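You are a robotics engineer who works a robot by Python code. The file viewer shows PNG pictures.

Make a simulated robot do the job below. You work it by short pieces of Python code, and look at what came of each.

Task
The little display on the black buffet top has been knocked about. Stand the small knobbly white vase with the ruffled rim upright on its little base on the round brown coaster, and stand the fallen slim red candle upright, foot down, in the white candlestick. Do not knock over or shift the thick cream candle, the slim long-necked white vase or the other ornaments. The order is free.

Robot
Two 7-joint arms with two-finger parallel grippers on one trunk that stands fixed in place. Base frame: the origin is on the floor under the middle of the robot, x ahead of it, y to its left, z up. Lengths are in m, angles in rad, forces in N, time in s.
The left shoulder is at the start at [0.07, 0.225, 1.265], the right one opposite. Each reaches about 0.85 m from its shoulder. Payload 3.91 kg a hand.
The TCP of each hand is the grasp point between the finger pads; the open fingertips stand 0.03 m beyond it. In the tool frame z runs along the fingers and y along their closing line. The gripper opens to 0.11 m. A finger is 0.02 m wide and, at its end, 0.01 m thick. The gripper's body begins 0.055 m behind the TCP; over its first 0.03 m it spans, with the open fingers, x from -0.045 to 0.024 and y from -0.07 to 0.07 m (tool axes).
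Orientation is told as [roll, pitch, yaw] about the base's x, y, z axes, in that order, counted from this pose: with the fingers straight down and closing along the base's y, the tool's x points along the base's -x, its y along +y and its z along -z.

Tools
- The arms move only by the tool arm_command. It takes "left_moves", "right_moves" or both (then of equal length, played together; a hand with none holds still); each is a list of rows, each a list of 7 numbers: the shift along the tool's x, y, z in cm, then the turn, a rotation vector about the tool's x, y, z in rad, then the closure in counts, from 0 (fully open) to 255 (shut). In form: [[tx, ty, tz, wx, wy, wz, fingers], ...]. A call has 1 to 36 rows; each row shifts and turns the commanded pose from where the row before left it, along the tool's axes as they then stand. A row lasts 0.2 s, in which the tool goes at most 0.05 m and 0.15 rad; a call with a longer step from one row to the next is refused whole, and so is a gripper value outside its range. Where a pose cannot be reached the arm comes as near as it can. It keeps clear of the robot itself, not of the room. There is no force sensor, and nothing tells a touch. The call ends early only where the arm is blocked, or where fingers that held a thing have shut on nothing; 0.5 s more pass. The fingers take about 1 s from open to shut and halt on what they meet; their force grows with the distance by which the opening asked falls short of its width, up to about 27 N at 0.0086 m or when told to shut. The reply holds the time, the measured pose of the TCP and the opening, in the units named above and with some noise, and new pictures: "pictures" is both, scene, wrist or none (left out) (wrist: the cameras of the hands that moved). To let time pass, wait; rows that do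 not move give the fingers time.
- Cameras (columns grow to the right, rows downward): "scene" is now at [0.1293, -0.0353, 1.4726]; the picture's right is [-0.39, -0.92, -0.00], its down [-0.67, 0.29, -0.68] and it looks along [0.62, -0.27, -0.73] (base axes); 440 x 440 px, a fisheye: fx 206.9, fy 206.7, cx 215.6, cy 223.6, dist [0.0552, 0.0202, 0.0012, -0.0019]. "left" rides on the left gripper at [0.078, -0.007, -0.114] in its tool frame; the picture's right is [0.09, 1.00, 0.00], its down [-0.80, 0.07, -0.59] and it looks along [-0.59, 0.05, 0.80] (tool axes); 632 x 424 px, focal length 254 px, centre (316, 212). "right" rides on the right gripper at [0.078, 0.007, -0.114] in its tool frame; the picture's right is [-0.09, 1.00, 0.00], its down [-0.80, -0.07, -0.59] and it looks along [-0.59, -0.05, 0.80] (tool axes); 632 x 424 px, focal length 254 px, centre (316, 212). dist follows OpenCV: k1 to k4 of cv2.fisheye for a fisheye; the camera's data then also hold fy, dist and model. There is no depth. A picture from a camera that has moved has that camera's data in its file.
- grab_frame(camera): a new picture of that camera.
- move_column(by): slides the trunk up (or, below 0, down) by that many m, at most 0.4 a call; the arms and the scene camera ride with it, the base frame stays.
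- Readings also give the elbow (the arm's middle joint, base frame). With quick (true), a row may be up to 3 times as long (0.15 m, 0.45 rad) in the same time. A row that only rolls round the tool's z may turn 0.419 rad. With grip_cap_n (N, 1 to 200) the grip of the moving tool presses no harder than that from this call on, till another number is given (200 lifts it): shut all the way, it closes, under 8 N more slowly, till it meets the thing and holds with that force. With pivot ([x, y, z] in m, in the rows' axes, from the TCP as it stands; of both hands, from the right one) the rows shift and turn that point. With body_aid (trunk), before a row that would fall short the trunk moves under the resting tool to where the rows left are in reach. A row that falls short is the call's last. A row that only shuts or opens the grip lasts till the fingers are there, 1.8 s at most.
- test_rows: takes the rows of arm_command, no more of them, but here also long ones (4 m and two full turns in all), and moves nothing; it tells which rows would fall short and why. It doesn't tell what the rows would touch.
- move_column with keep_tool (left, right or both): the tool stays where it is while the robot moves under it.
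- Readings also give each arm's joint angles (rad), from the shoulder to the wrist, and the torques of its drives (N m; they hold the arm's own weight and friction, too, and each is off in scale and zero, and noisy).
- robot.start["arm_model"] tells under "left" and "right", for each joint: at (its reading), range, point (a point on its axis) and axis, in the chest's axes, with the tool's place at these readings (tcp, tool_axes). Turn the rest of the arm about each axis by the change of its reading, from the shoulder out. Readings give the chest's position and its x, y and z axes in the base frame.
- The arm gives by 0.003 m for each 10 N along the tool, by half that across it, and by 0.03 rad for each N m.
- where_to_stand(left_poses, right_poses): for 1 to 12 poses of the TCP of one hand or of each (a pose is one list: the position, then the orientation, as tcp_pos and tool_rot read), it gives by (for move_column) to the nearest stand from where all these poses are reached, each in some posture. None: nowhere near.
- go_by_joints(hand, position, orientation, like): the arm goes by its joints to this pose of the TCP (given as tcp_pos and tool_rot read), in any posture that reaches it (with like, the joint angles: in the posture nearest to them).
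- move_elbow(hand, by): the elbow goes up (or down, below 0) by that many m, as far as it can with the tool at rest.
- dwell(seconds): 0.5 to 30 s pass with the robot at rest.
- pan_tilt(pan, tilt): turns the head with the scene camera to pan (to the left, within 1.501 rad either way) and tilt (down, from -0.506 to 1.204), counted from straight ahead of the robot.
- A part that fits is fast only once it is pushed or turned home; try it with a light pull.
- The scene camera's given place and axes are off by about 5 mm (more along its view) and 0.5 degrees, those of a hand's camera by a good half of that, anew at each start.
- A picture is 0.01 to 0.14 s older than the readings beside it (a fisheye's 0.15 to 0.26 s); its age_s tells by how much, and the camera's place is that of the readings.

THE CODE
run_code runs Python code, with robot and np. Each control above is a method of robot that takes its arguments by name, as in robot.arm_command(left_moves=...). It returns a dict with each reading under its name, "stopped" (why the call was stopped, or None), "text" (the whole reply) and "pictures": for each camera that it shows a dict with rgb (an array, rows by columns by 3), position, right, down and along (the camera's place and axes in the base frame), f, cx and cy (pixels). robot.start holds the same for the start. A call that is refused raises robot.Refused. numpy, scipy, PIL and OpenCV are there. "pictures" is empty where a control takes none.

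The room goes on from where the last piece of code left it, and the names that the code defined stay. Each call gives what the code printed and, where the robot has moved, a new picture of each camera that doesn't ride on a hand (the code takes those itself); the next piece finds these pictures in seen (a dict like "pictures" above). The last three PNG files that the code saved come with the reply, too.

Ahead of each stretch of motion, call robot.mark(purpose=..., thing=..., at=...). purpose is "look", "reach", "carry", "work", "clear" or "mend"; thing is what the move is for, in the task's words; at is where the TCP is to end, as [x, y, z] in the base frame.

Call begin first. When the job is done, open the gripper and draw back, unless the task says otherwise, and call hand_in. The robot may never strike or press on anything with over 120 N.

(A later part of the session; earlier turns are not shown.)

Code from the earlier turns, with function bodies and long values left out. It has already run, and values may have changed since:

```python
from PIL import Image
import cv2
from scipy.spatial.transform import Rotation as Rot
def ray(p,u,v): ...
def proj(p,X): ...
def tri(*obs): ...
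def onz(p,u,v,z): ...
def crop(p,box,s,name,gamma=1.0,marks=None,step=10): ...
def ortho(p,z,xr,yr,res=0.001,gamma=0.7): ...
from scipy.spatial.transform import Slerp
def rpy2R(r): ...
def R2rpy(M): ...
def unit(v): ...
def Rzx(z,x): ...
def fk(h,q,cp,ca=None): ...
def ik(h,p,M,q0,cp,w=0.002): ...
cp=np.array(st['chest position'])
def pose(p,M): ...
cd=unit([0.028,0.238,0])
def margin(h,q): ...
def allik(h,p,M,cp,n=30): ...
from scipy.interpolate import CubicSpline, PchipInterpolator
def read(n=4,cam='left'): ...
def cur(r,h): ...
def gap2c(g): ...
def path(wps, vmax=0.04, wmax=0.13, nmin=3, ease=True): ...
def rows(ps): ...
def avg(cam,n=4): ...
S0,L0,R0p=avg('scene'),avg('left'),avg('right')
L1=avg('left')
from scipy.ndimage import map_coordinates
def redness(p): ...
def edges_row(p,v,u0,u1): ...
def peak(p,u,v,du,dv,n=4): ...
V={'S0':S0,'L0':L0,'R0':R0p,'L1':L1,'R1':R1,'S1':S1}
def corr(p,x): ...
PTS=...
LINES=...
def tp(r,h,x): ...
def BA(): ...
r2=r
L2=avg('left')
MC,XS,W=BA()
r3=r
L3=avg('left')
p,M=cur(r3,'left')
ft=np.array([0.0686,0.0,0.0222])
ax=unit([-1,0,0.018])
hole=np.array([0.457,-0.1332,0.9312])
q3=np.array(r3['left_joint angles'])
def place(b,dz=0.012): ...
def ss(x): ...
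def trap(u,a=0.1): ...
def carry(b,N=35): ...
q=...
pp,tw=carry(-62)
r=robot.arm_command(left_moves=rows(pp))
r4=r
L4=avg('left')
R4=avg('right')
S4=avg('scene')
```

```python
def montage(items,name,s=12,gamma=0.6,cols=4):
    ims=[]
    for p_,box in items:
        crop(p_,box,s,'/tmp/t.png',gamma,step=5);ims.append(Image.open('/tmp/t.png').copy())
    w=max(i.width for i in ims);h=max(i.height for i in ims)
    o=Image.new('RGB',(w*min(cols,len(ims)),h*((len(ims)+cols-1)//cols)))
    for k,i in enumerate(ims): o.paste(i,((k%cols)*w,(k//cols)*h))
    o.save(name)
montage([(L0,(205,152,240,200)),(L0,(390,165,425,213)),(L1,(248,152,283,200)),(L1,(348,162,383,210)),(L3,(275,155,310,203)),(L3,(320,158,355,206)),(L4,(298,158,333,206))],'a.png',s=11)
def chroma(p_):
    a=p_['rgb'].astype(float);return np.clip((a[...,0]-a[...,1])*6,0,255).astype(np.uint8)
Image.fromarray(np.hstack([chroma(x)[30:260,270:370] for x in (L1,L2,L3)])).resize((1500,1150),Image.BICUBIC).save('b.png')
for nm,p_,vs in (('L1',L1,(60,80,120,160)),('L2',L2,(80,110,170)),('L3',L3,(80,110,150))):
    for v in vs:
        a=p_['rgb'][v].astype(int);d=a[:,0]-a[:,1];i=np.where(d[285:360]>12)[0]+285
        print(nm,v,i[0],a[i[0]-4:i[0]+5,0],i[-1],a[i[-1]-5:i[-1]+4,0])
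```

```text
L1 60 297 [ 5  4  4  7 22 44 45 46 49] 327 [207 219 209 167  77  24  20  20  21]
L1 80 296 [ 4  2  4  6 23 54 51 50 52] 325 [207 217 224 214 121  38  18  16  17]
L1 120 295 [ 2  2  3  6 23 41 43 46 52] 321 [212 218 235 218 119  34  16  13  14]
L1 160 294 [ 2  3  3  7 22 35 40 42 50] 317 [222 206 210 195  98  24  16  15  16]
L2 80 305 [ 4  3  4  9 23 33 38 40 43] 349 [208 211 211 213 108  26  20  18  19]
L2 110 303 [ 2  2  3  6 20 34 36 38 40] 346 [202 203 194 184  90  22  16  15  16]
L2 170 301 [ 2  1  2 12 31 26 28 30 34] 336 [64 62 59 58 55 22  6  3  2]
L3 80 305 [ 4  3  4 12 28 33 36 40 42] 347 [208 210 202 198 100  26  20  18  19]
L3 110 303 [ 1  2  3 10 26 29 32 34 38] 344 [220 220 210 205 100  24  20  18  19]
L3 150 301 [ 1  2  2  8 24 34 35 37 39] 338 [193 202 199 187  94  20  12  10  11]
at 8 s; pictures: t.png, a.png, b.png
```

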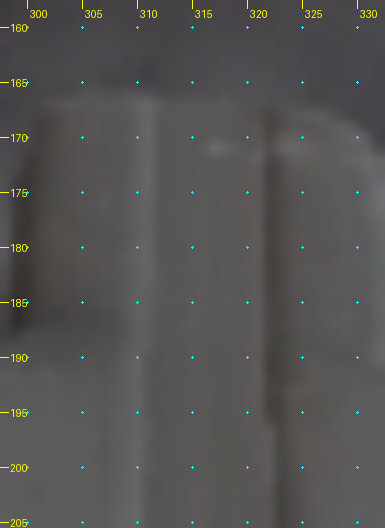

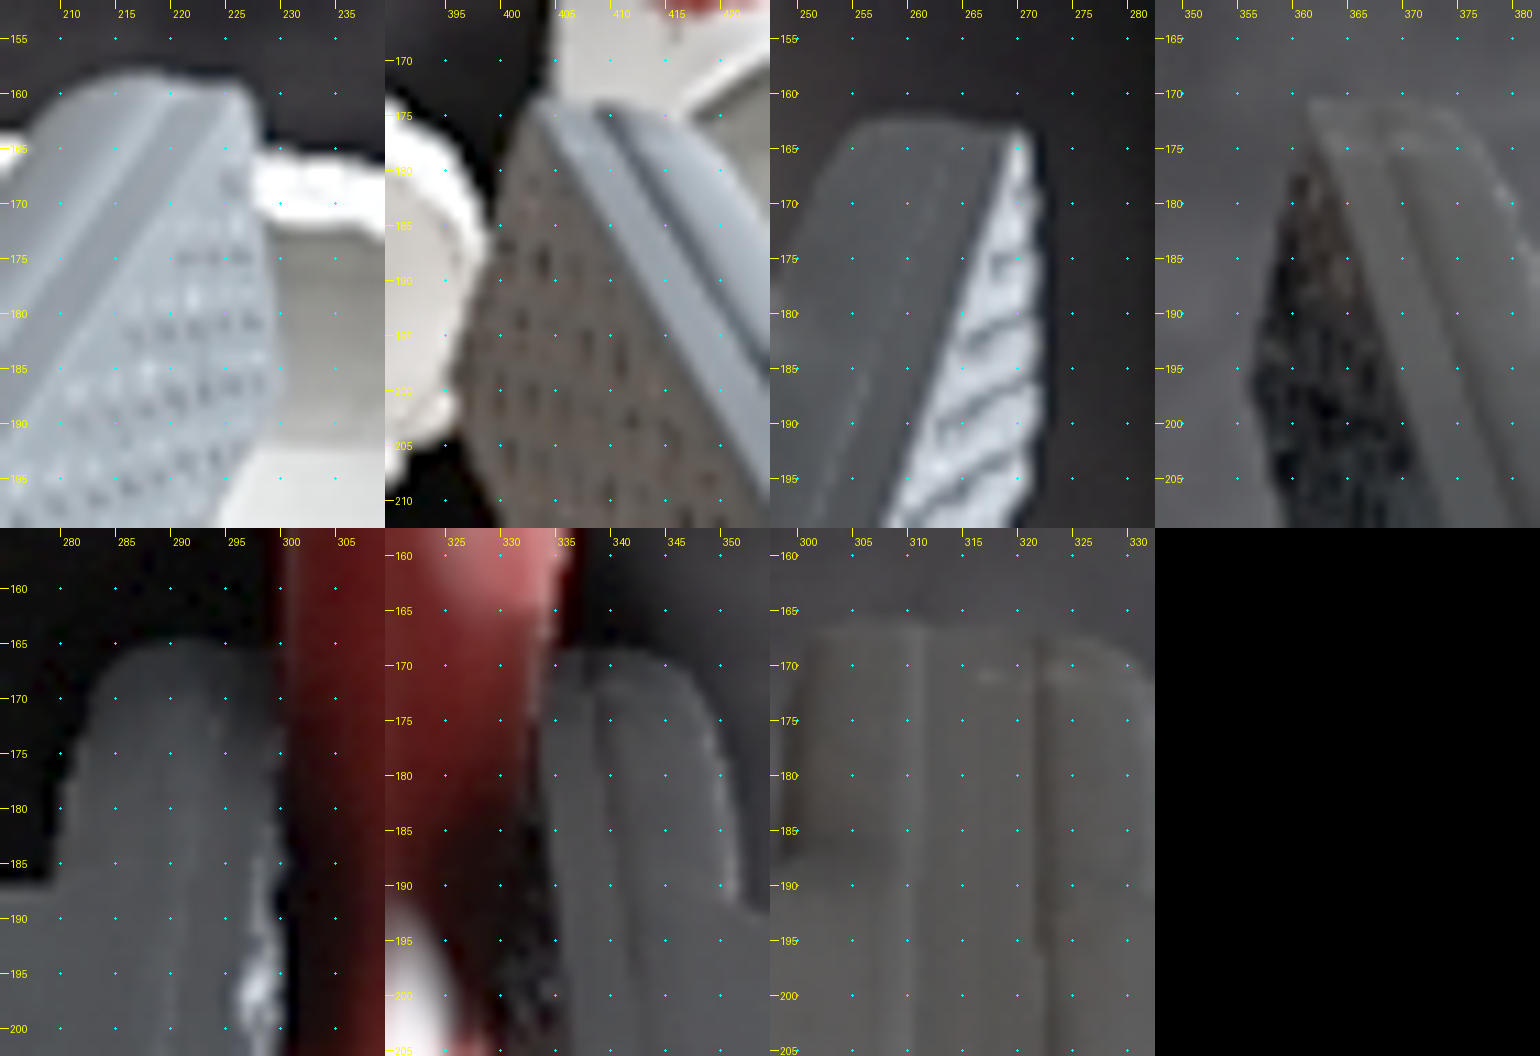

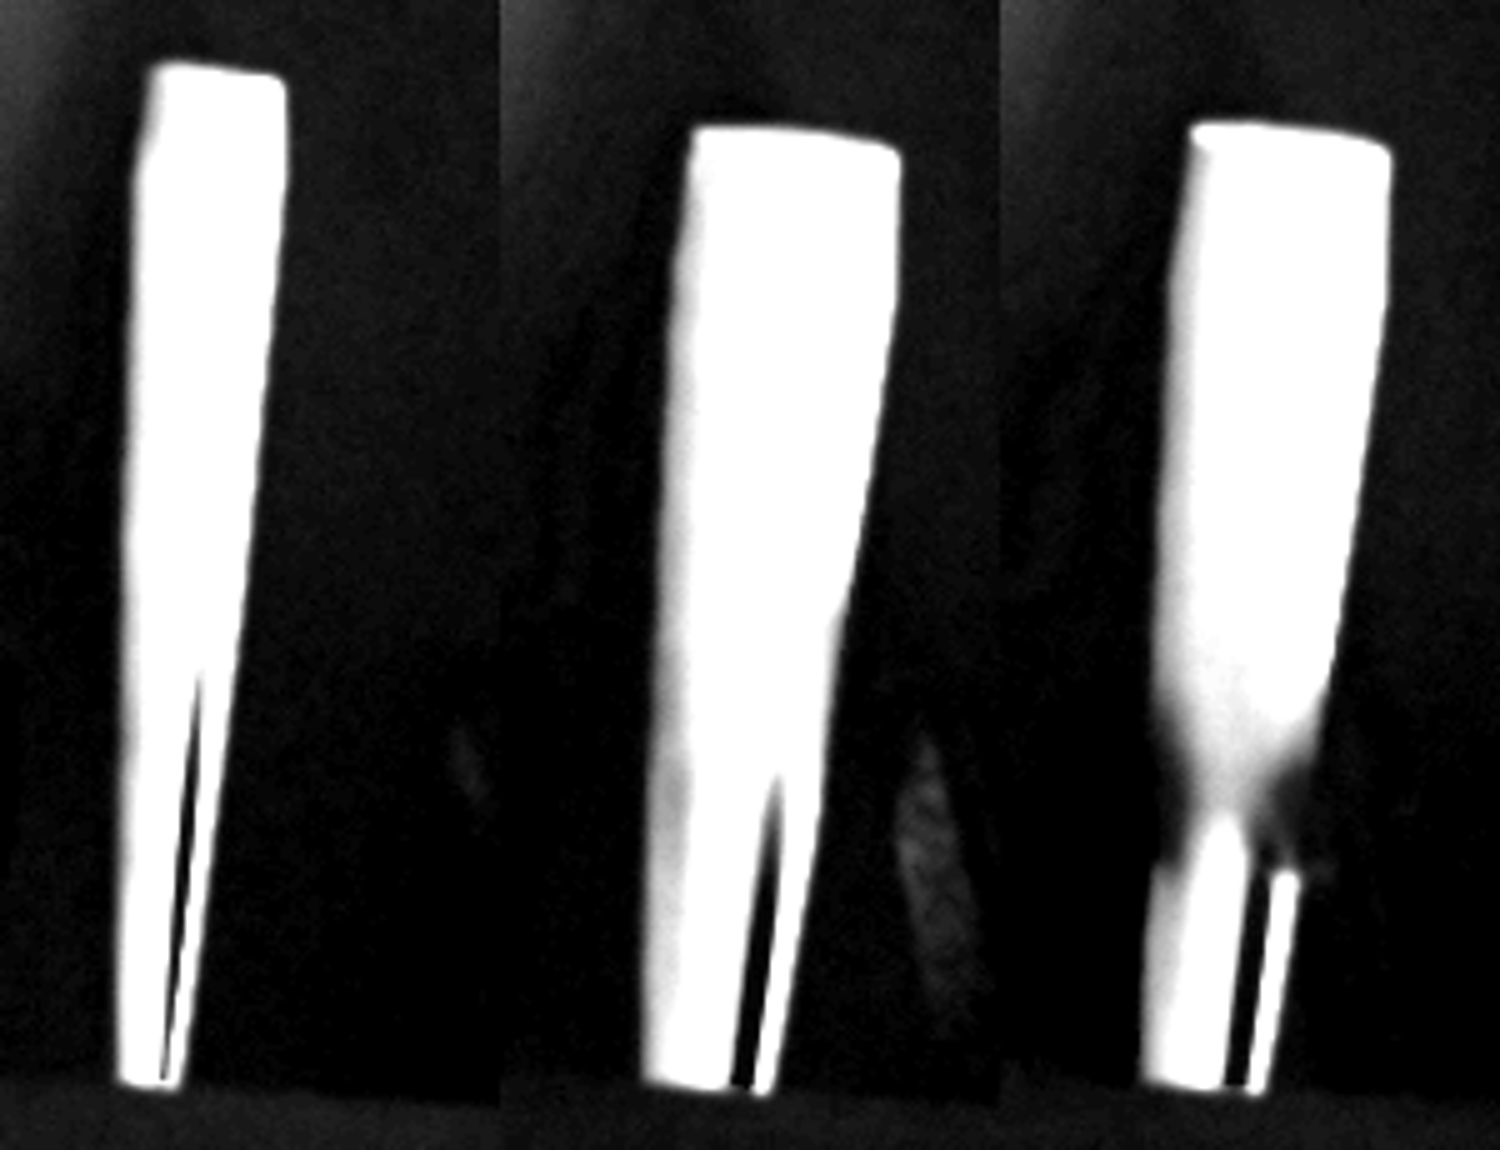

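```python
from scipy.ndimage import gaussian_filter
def C(p_): return corr(p_,MC[p_['cam']])
def box_pts(r,h,x,y,z,n=12):
    import itertools
    o=[]
    for a in range(3):
        rs=[x,y,z];oth=[i for i in range(3) if i!=a]
        for c in itertools.product(rs[oth[0]],rs[oth[1]]):
            for t in np.linspace(*rs[a],n):
                v=[0,0,0];v[a]=t;v[oth[0]],v[oth[1]]=c;o.append(tp(r,h,v))
    return o
def fing(r,h):
    g=r[h+'_finger_gap']/2
    return np.array(box_pts(r,h,(-.01,.01),(g,g+.01),(0,.03),4)+box_pts(r,h,(-.01,.01),(-g-.01,-g),(0,.03),4))
crop(W['R2'],(510,100,590,155),16,'a.png',0.45,marks=np.r_[proj(W['R2'],fing(r2,'left')),proj(W['R2'],[[0.4677,0.0068,z] for z in(.83,.84,.85)])],step=100)
os_=[ortho(C(x),0.83,(0.36,0.58),(-0.03,0.2),0.0005,0.45) for x in (L1,L2,L4)]
hp=[np.clip(128+14*(gaussian_filter(o[...,2].astype(float),1.5)-gaussian_filter(o[...,2].astype(float),12)),0,255).astype(np.uint8) for o in os_]
Image.fromarray(np.vstack([np.hstack(os_),np.repeat(np.hstack(hp)[...,None],3,2)])).save('b.png')
crop(L4,(0,0,632,424),2,'c.png',0.6,step=20)
```

```text
at 8 s; pictures: a.png, b.png, c.png
```

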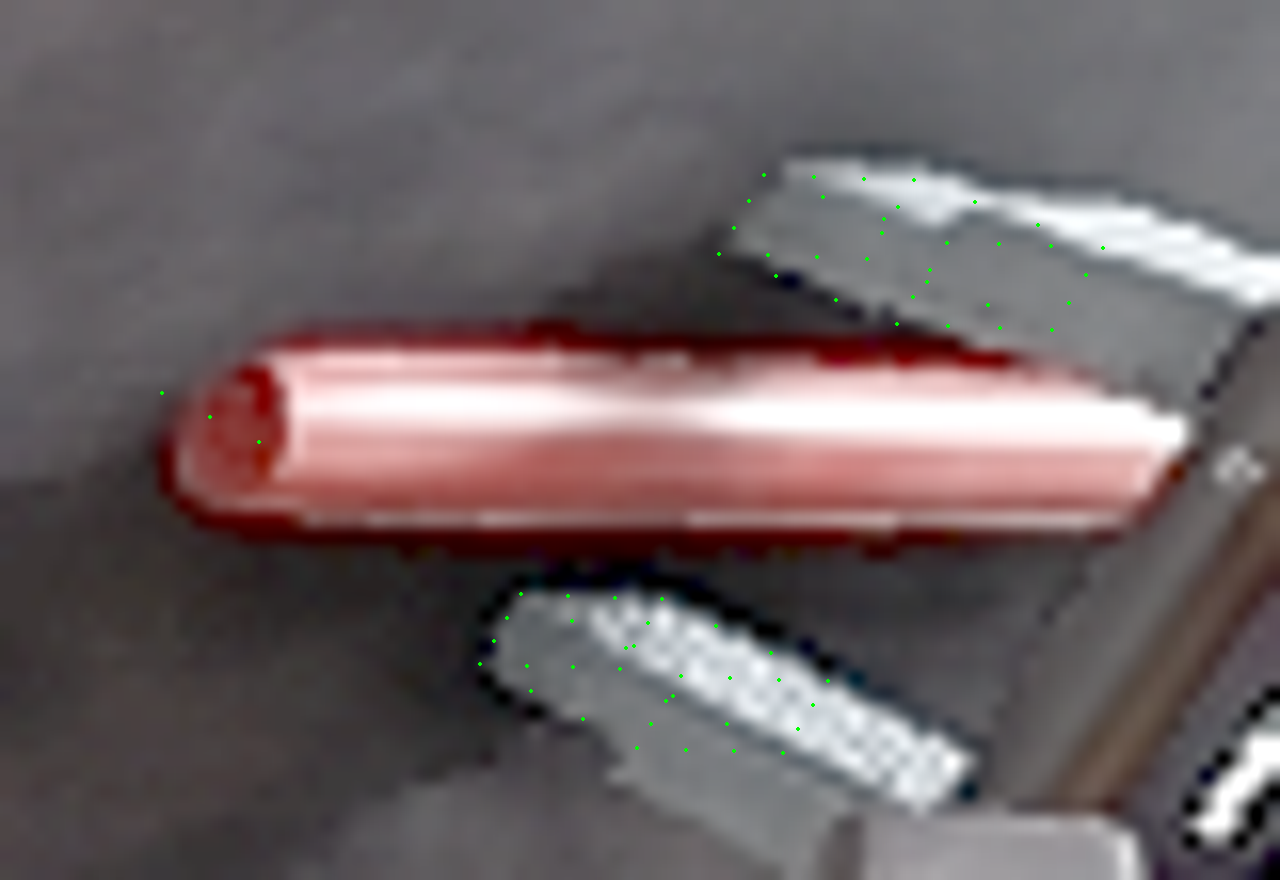

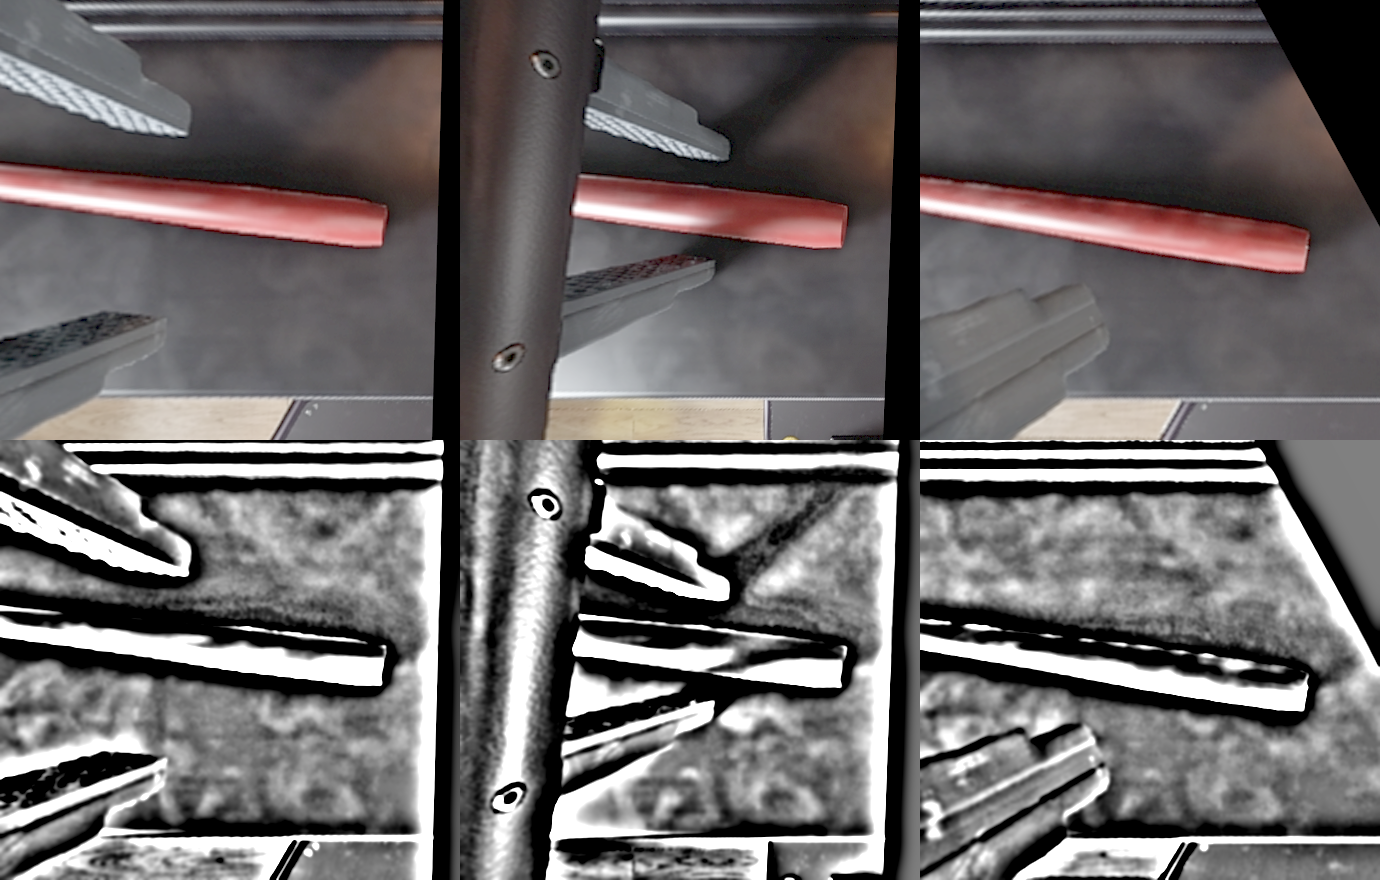

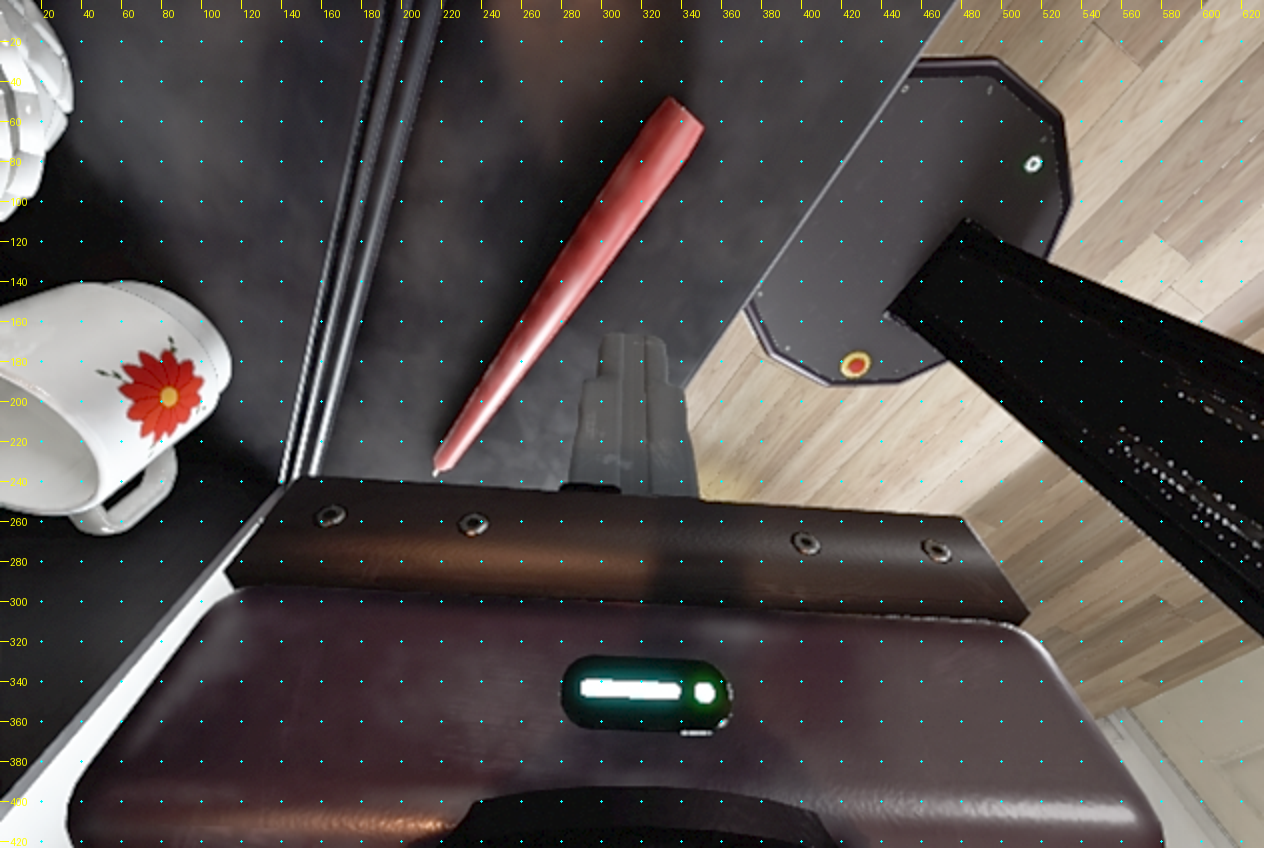

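```python
def hpf(p_,z):
    o=ortho(p_,z,(0.36,0.58),(-0.03,0.2),0.0005,0.45)[...,1:].astype(np.float32).mean(2)
    return (gaussian_filter(o,1.5)-gaussian_filter(o,6)).astype(np.float32)
def match(A,B,box,s=10):
    x0,y0,x1,y1=box;t=A[y0:y1,x0:x1];m=cv2.matchTemplate(B[y0-s:y1+s,x0-s:x1+s],t,cv2.TM_CCOEFF_NORMED)
    j,i=np.unravel_index(m.argmax(),m.shape)
    if not(0<i<2*s and 0<j<2*s): return None
    dx=(m[j,i-1]-m[j,i+1])/(2*(m[j,i-1]-2*m[j,i]+m[j,i+1]));dy=(m[j-1,i]-m[j+1,i])/(2*(m[j-1,i]-2*m[j,i]+m[j+1,i]))
    return np.round([i-s+dx,j-s+dy,m.max()],2)
for z in (0.822,0.826,0.83,0.834):
    A,B,D=[hpf(C(x),z) for x in (L2,L1,L4)]
    print(z)
    for box in ((290,325,380,378),(310,65,390,125),(195,335,270,378)):
        print('  ',box,match(A,B,box),match(A,D,box))
    print('  L1-L4',match(B,D,(40,235,130,280)))
V['L4']=L4;V['R4']=R4;V['S4']=S4
PTS['foot4']=[('L4',342.8,55.7),('R4',525.7,122),('S4',166.7,290)]
PTS['flower']=[('L4',83.7,197.5),('R4',608,188.5),('R2',608.2,188.3)]
LINES['front']+=[('L4',)+peak(L4,u,v,1,0,3) for u,v in((443,50),(422,80),(401,110),(387,130))]
MC,XS,W=BA()
for u,v,z in ((342.8,55.7,.841),(309.7,100,.84),(276,150,.838),(240.7,200,.836),(220,232,.835)): print(onz(W['L4'],u,v,z))
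```

```text
0.822
   (290, 325, 380, 378) [ 1.76 -4.52  0.9 ] [ 3.23 -2.19  0.87]
   (310, 65, 390, 125) [0.34 1.75 0.57] None
   (195, 335, 270, 378) [ 5.12 -4.54  0.93] [ 6.68 -1.81  0.9 ]
  L1-L4 [1.21 6.55 0.61]
0.826
   (290, 325, 380, 378) [ 1.15 -3.12  0.92] [ 1.9  -1.    0.89]
   (310, 65, 390, 125) [-0.45  1.01  0.58] None
   (195, 335, 270, 378) [ 3.74 -3.09  0.95] [ 4.67 -0.71  0.92]
  L1-L4 [0.33 5.29 0.68]
0.83
   (290, 325, 380, 378) [ 0.27 -1.69  0.93] [0.51 0.24 0.91]
   (310, 65, 390, 125) [-1.02  0.4   0.61] None
   (195, 335, 270, 378) [ 2.13 -1.57  0.94] [2.37 0.52 0.91]
  L1-L4 [-0.58  4.23  0.76]
0.834
   (290, 325, 380, 378) [-0.42 -0.06  0.94] [-0.91  1.48  0.92]
   (310, 65, 390, 125) [-1.25 -0.05  0.63] None
   (195, 335, 270, 378) [ 0.33 -0.11  0.95] [0.5  1.56 0.87]
  L1-L4 [-1.45  3.27  0.82]
rms 0.6974564718521268
scene [-0.0006 -0.0011 -0.0066  0.0017 -0.0027  0.0025] [0.003  0.0032 0.0034 0.0048 0.004  0.0049]
left [-0.001   0.0005 -0.0024  0.0045  0.0008  0.0056] [0.0008 0.0008 0.0016 0.0028 0.0029 0.0036]
right [-0.0004  0.001   0.0039 -0.0038 -0.0012 -0.0024] [0.0019 0.002  0.0031 0.0041 0.003  0.0033]
coaster [ 0.4948 -0.4894  0.8333] [0.0029 0.0031 0.0058]
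hole [ 0.4568 -0.1335  0.9317] [0.0012 0.0012 0.0029]
foot [0.4677 0.0065 0.8445] [0.0006 0.0008 0.0024]
cR [ 0.3829 -0.9434  0.8197] [0.006  0.022  0.0206]
cL [0.3844 0.3062 0.8382] [0.0017 0.0055 0.0091]
wick [0.493  0.2491 0.8537] [0.0028 0.0046 0.0087]
base [ 0.4575 -0.1324  0.8325] [0.0017 0.0016 0.0041]
foot4 [0.4565 0.0071 0.8441] [0.0007 0.001  0.0026]
flower [0.6046 0.2063 0.9009] [0.0071 0.0118 0.0103]
front [0.3815 0.8319] [0.0009 0.0022]
rail1 [0.558  0.8485] [0.002  0.0041]
rail2 [0.5638 0.8573] [0.0019 0.0035]
0.006562911374474068
[0.4561 0.007  0.841 ]
[0.4643 0.0513 0.84  ]
[0.4723 0.111  0.838 ]
[0.4842 0.1878 0.836 ]
[0.4915 0.2472 0.835 ]
at 8 s; pictures: none, as the robot has not moved
```

```python
def wid(p_,v):
    a=p_['rgb'][v-1:v+2].astype(float).mean(0);d=a[:,0]-a[:,1];i=np.where(d[285:355]>10)[0]+285
    i0,i1=i[0],i[-1]
    R_=a[:,0]
    lo,hi=R_[i0-3],R_[i0+1];e0=i0+1.5-np.sum((R_[i0-2:i0+2]-lo)/(hi-lo))
    lo,hi=R_[i1+2],R_[i1-3];e1=i1-2.5+np.sum((R_[i1-2:i1+2]-lo)/(hi-lo))
    return e0,e1
for v in (64,70,80,90,100,120,140,150,160,210,225,240):
    a=wid(L2,v);b=wid(L3,v);X=onz(W['L2'],np.mean(a),v,0.844)
    print(v,np.round(a,1),np.round(b,1),round(a[1]-a[0],1),round(b[1]-b[0],1),X[1],np.linalg.norm(onz(W['L2'],a[0],v,.844)-onz(W['L2'],a[1],v,.844)).round(4))
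montage([(L2,(295,45,360,110)),(L3,(295,45,360,110)),(L2,(285,190,350,255)),(L3,(285,190,350,255))],'a.png',s=10,cols=2)
```

```text
64 [306.9 348.4] [306.7 346.6] 41.5 39.8 0.0091 0.0197
70 [306.  348.1] [305.8 346.1] 42.1 40.4 0.0116 0.0202
80 [304.6 348. ] [304.1 346. ] 43.4 41.9 0.0159 0.0213
90 [303.6 347.7] [303.  345.7] 44.1 42.7 0.0204 0.022
100 [303. 346.] [302.9 344.1] 43.1 41.2 0.0251 0.0221
120 [302.  343.1] [301.9 341.3] 41.0 39.4 0.0351 0.022
140 [301.1 340.2] [301.  338.5] 39.1 37.5 0.0461 0.022
150 [301.1 339.5] [300.6 336.9] 38.4 36.3 0.052 0.0221
160 [300.3 337.2] [300.  335.8] 36.9 35.8 0.0582 0.0217
210 [298.6 329.7] [299.4 328. ] 31.2 28.6 0.0944 0.021
225 [298.1 327. ] [296.6 325.5] 28.9 29.0 0.1074 0.0204
240 [298.1 324.1] [288.8 322.7] 26.0 34.0 0.1216 0.0192
at 8 s; pictures: t.png, a.png
```

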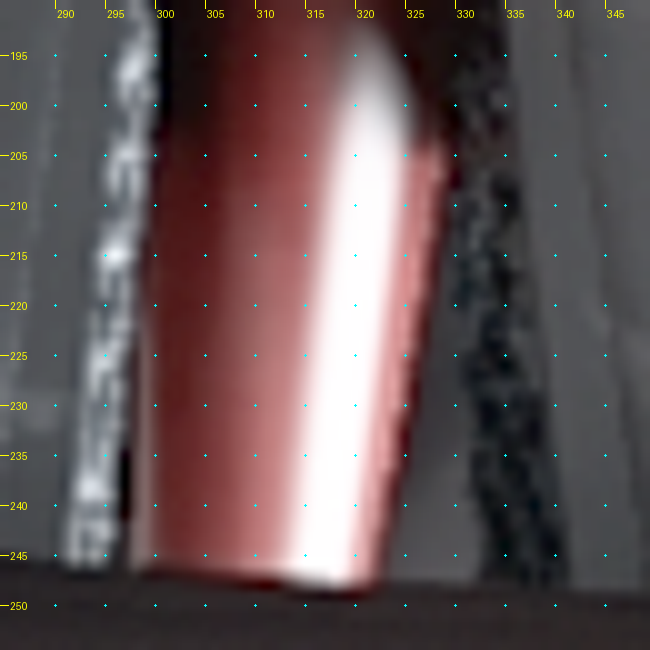

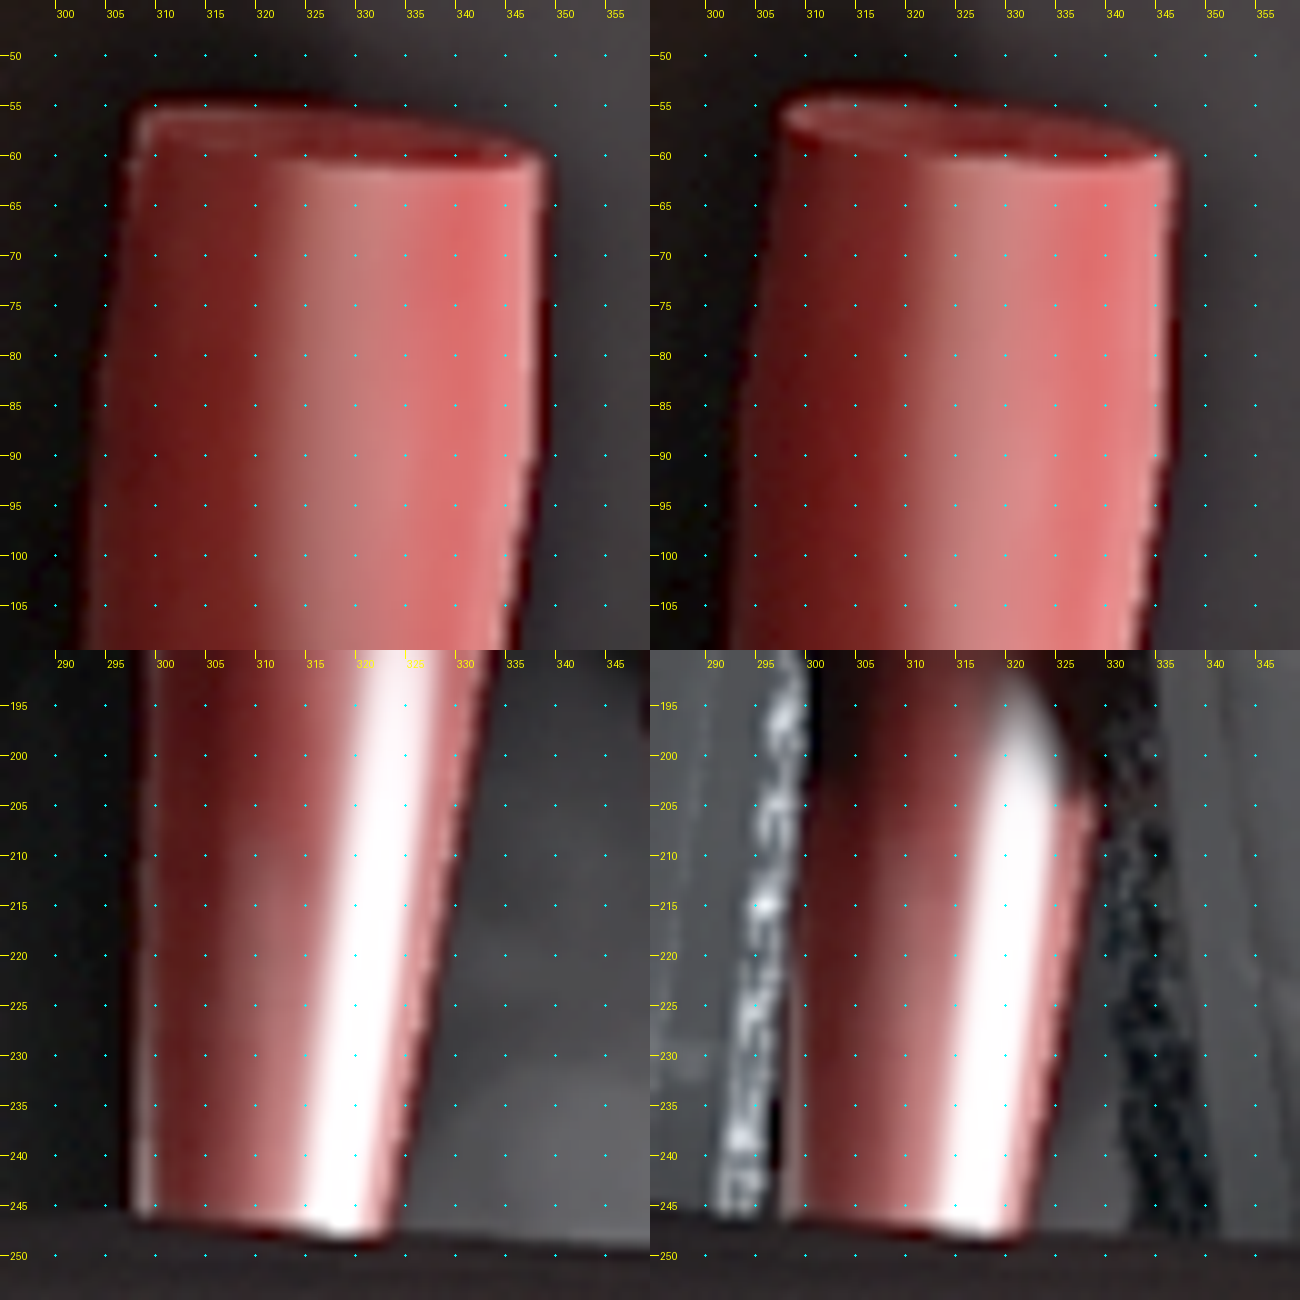

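```python
def prof(p_,f,d,s,z):
    n=np.cross([0,0,1],d);t=np.arange(-0.018,0.018,0.0001);acc=[]
    c=f+d*s;c[2]=z
    vw=unit(c-p_['position']);n=unit(np.cross(d,vw))
    for ds in np.linspace(-.006,.006,25):
        uv=proj(p_,c+d*ds+t[:,None]*n);acc.append(map_coordinates(p_['rgb'][...,0].astype(float),[uv[:,1],uv[:,0]],order=3))
    a=np.mean(acc,0);g=np.gradient(gaussian_filter(a,2));m=len(t)//2
    i0=g[:m-80].argmax();i1=m+80+g[m+80:].argmin();return round(t[i0],4),round(t[i1],4),round(t[i1]-t[i0],4)
d4=unit([0.0354,0.24,0])
for s in (0.025,0.04,0.055,0.075,0.1,0.13,0.16,0.19):
    z=0.844-max(0,s-.07)*.025
    print(s,prof(W['L1'],XS['foot'].copy(),cd,s,z),prof(W['L4'],XS['foot4'].copy(),d4,s,z), prof(W['L2'],XS['foot'].copy(),cd,s,z) if s<.11 else '',prof(C(L3),XS['foot'].copy(),cd,s,z) if s<.06 else '')
dif=np.clip(128+(L3['rgb'].astype(float)-L2['rgb'])*5,0,255).astype(np.uint8)
Image.fromarray(dif[:270,100:520]).resize((1260,810),Image.BICUBIC).save('a.png')
montage([(L2,(280,30,380,130)),(L3,(280,30,380,130))],'b.png',s=7,cols=2,gamma=0.3)
```

```text
0.025 (np.float64(-0.0106), np.float64(0.011), np.float64(0.0216)) (np.float64(-0.0108), np.float64(0.0108), np.float64(0.0216)) (np.float64(-0.0106), np.float64(0.0111), np.float64(0.0217)) (np.float64(-0.0097), np.float64(0.0109), np.float64(0.0206))
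0.04 (np.float64(-0.0106), np.float64(0.0108), np.float64(0.0214)) (np.float64(-0.0108), np.float64(0.0107), np.float64(0.0215)) (np.float64(-0.0106), np.float64(0.011), np.float64(0.0216)) (np.float64(-0.0098), np.float64(0.0108), np.float64(0.0206))
0.055 (np.float64(-0.0105), np.float64(0.0108), np.float64(0.0213)) (np.float64(-0.0108), np.float64(0.0107), np.float64(0.0215)) (np.float64(-0.0106), np.float64(0.0108), np.float64(0.0214)) (np.float64(-0.0097), np.float64(0.0107), np.float64(0.0204))
0.075 (np.float64(-0.0103), np.float64(0.0107), np.float64(0.021)) (np.float64(-0.0106), np.float64(0.0105), np.float64(0.0211)) (np.float64(-0.0105), np.float64(0.0107), np.float64(0.0212)) 
0.1 (np.float64(-0.0097), np.float64(0.0101), np.float64(0.0198)) (np.float64(-0.01), np.float64(0.0098), np.float64(0.0198)) (np.float64(-0.01), np.float64(0.0101), np.float64(0.0201)) 
0.13 (np.float64(-0.0089), np.float64(0.0094), np.float64(0.0183)) (np.float64(-0.0092), np.float64(0.009), np.float64(0.0182))  
0.16 (np.float64(-0.0081), np.float64(0.0084), np.float64(0.0165)) (np.float64(-0.0085), np.float64(0.0082), np.float64(0.0167))  
0.19 (np.float64(-0.0081), np.float64(0.008), np.float64(0.0161)) (np.float64(-0.0081), np.float64(0.008), np.float64(0.0161))
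at 8 s; pictures: a.png, t.png, b.png
```

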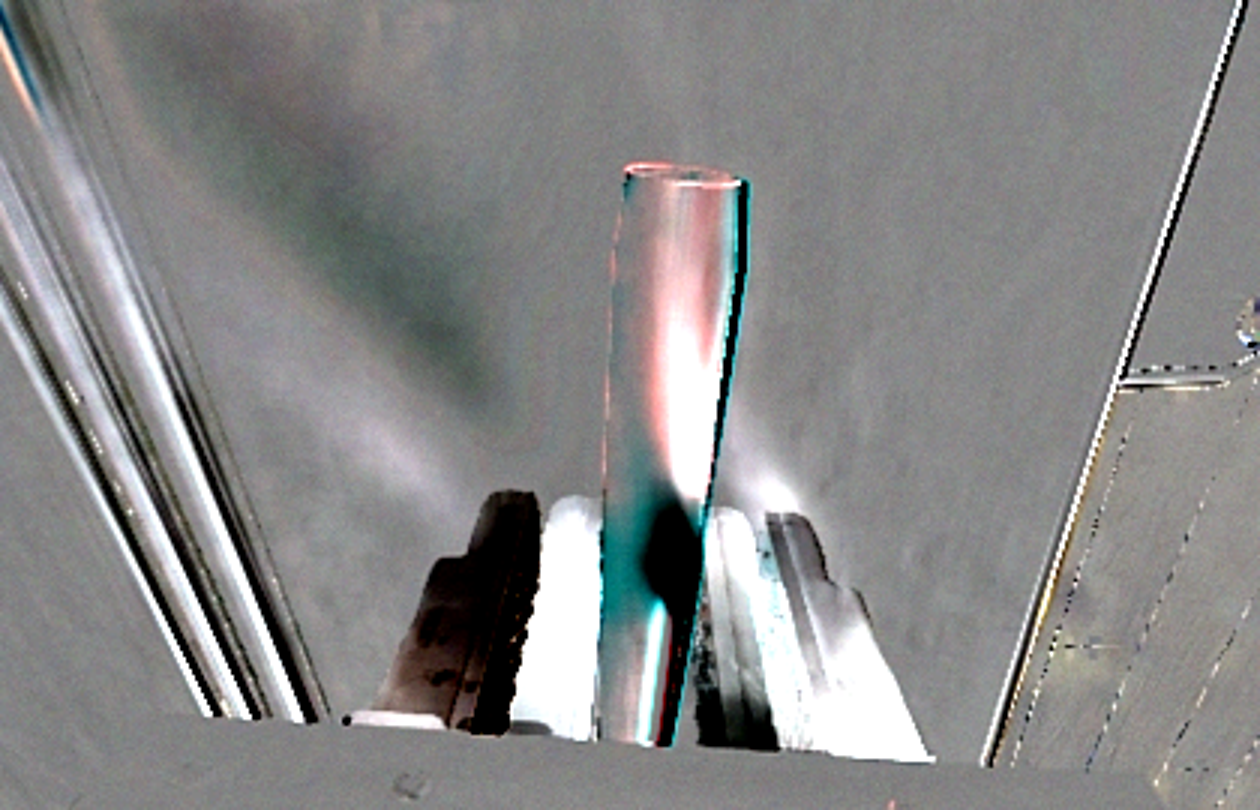

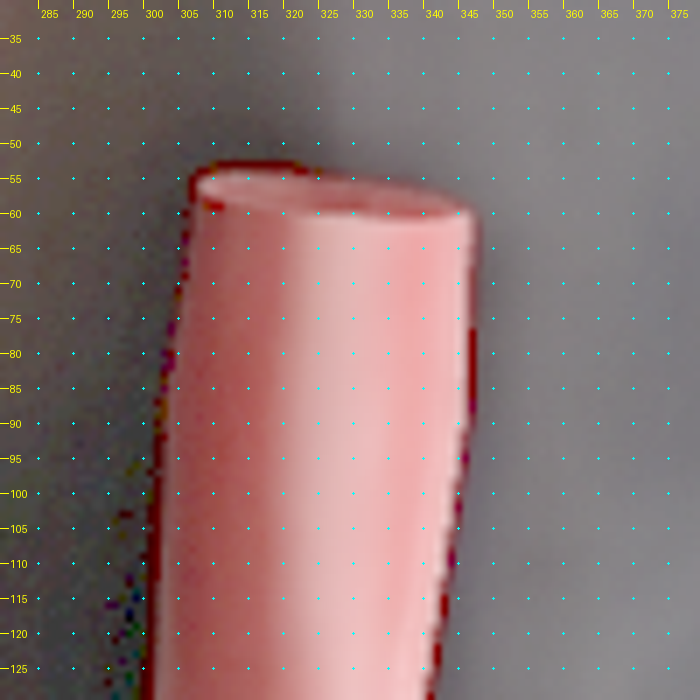

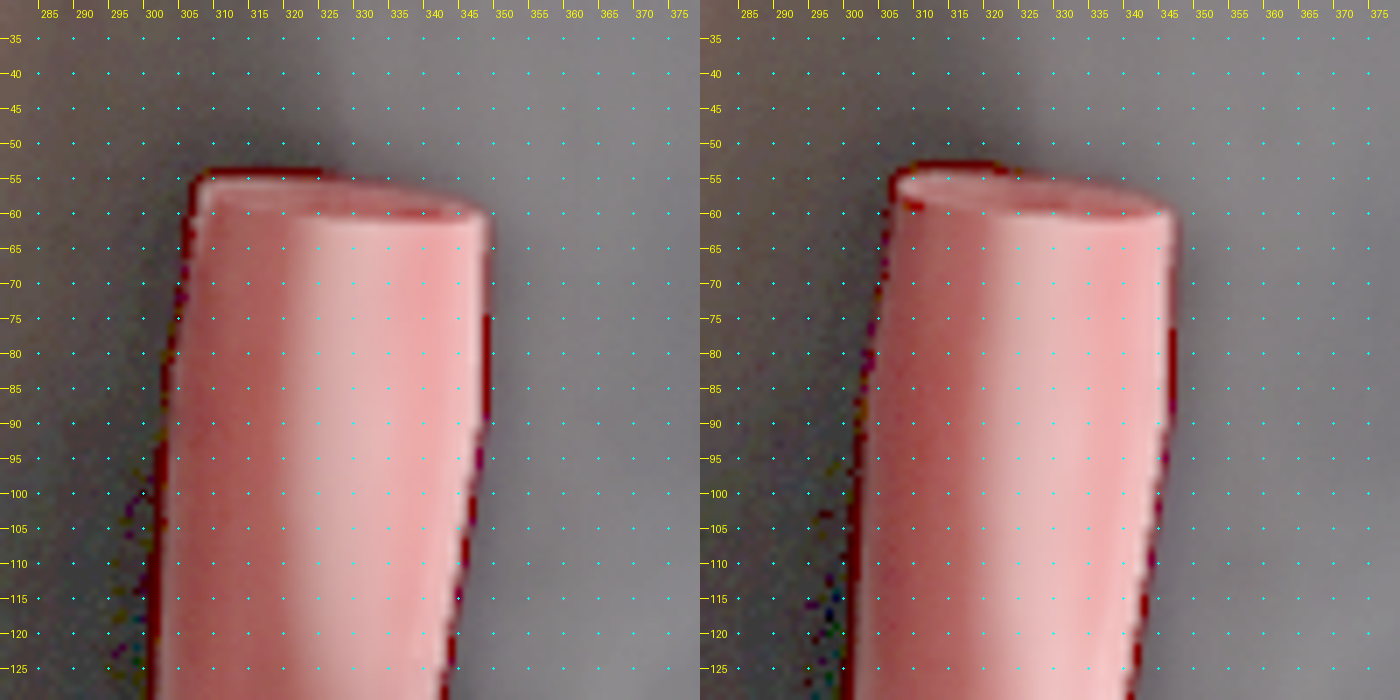

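```python
th=np.radians(42)
F4=np.array([0.4565,0.0071,0.844])
UP=np.array([0,0,1.])
Mt=Rzx(-d4*np.sin(th)-UP*np.cos(th),-d4)
cor=F4+d4*0.099;cor[2]=0.8315
gt=cor-Mt@[-0.01,0,0.03]
print(gt)
p,M=cur(r4,'left')
ppg=path([(p,M,gap2c(0.03)),(gt+[-0.003,0,0.045],Mt,gap2c(0.045)),(gt+[0,0,0.003],Mt,gap2c(0.045))],vmax=0.02)
ppg=[(a,b,gap2c(0.045)) for a,b,c in ppg]
print(len(ppg),robot.test_rows(left_moves=rows(ppg))['text'])
q=np.array(r4['left_joint angles'])
for p_,M_,c in ppg:
    q,e=ik('left',p_,M_,q,cp);print(q.round(2),round(e,4),fk('left',q,cp)[2][[3,5]].round(3).ravel())
qg=q
ax=-np.array([np.cos(th),0,np.sin(th)]);ft=np.array([-0.0034,0,0.0227])-ax*0.099
for b in (-120,-90,-60,-30,0,30,60,90):
    pe,Mp=place(b);s=allik('left',pe,Mp,cp,20)
    s=sorted(s,key=lambda q:np.abs(q-qg).max())
    print(b,len(s),Rot.from_matrix(Mp@Mt.T).magnitude())
    for q in s[:3]: print('    ',q.round(2),round(margin('left',q),2))
```

```text
[0.4728 0.1175 0.8605]
12 every row is in reach
[ 1.88  0.43 -2.05  1.85 -1.13  0.16 -1.33] 0.0 [0.34  0.333 1.344 0.44  0.082 1.163]
[ 1.88  0.47 -2.05  1.86 -1.09  0.16 -1.37] 0.0 [0.336 0.344 1.342 0.441 0.092 1.162]
[ 1.87  0.54 -2.07  1.88 -1.03  0.15 -1.47] 0.0 [0.328 0.364 1.337 0.444 0.112 1.157]
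[ 1.85  0.64 -2.09  1.89 -0.93  0.16 -1.63] 0.0 [0.315 0.39  1.327 0.449 0.14  1.147]
[ 1.82  0.72 -2.11  1.88 -0.84  0.2  -1.79] 0.0 [0.302 0.41  1.316 0.455 0.167 1.133]
[ 1.79  0.78 -2.14  1.85 -0.74  0.26 -1.95] 0.0 [0.293 0.424 1.303 0.463 0.191 1.114]
[ 1.74  0.82 -2.16  1.8  -0.65  0.34 -2.1 ] 0.0 [0.287 0.432 1.291 0.471 0.212 1.093]
[ 1.68  0.83 -2.17  1.73 -0.56  0.44 -2.23] 0.0 [0.285 0.435 1.278 0.48  0.231 1.069]
[ 1.62  0.82 -2.18  1.65 -0.49  0.54 -2.33] 0.0 [0.288 0.433 1.266 0.489 0.243 1.045]
[ 1.58  0.79 -2.19  1.61 -0.46  0.54 -2.34] 0.0 [0.293 0.427 1.256 0.49  0.243 1.027]
[ 1.54  0.77 -2.19  1.58 -0.44  0.54 -2.35] 0.0 [0.296 0.423 1.248 0.491 0.243 1.012]
[ 1.53  0.76 -2.19  1.56 -0.42  0.54 -2.36] 0.0 [0.298 0.42  1.244 0.491 0.243 1.005]
-120 6 2.875699253780976
     [ 1.27  0.14 -1.11  1.17 -1.47  0.32  0.46] 0.0
     [ 1.27  0.14 -1.11  1.17 -1.47  0.32  0.46] 0.0
     [ 1.27  0.14 -1.11  1.17 -1.47  0.32  0.46] 0.0
-90 7 3.038087369389156
     [ 0.83  0.17 -0.67  1.63 -1.47 -0.33  0.93] 0.0
     [ 0.83  0.17 -0.67  1.63 -1.47 -0.33  0.93] 0.0
     [ 0.83  0.17 -0.67  1.63 -1.47 -0.33  0.93] 0.0
-60 5 2.672320160302353
     [ 0.53  0.   -0.54  1.9  -1.47 -0.97  1.25] 0.0
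     [ 0.53  0.   -0.54  1.9  -1.47 -0.97  1.25] 0.0
     [ 0.53  0.   -0.54  1.9  -1.47 -0.97  1.25] 0.0
-30 11 2.3242179446455284
     [ 0.51 -0.1  -1.21  1.91  1.47 -1.45 -0.7 ] 0.0
     [ 0.51 -0.1  -1.21  1.91  1.47 -1.45 -0.7 ] 0.0
     [ 0.51 -0.1  -1.21  1.91  1.47 -1.45 -0.7 ] 0.0
0 13 2.0120124109108066
     [ 1.98 -0.35 -1.88  1.68 -1.47 -0.42 -2.64] 0.0
     [ 1.98 -0.35 -1.88  1.68 -1.47 -0.42 -2.64] 0.0
     [ 1.98 -0.35 -1.88  1.68 -1.47 -0.42 -2.64] 0.0
30 0 1.761439256933432
60 0 1.6059454378295939
90 0 1.576148243657896
at 8 s; pictures: scene
```

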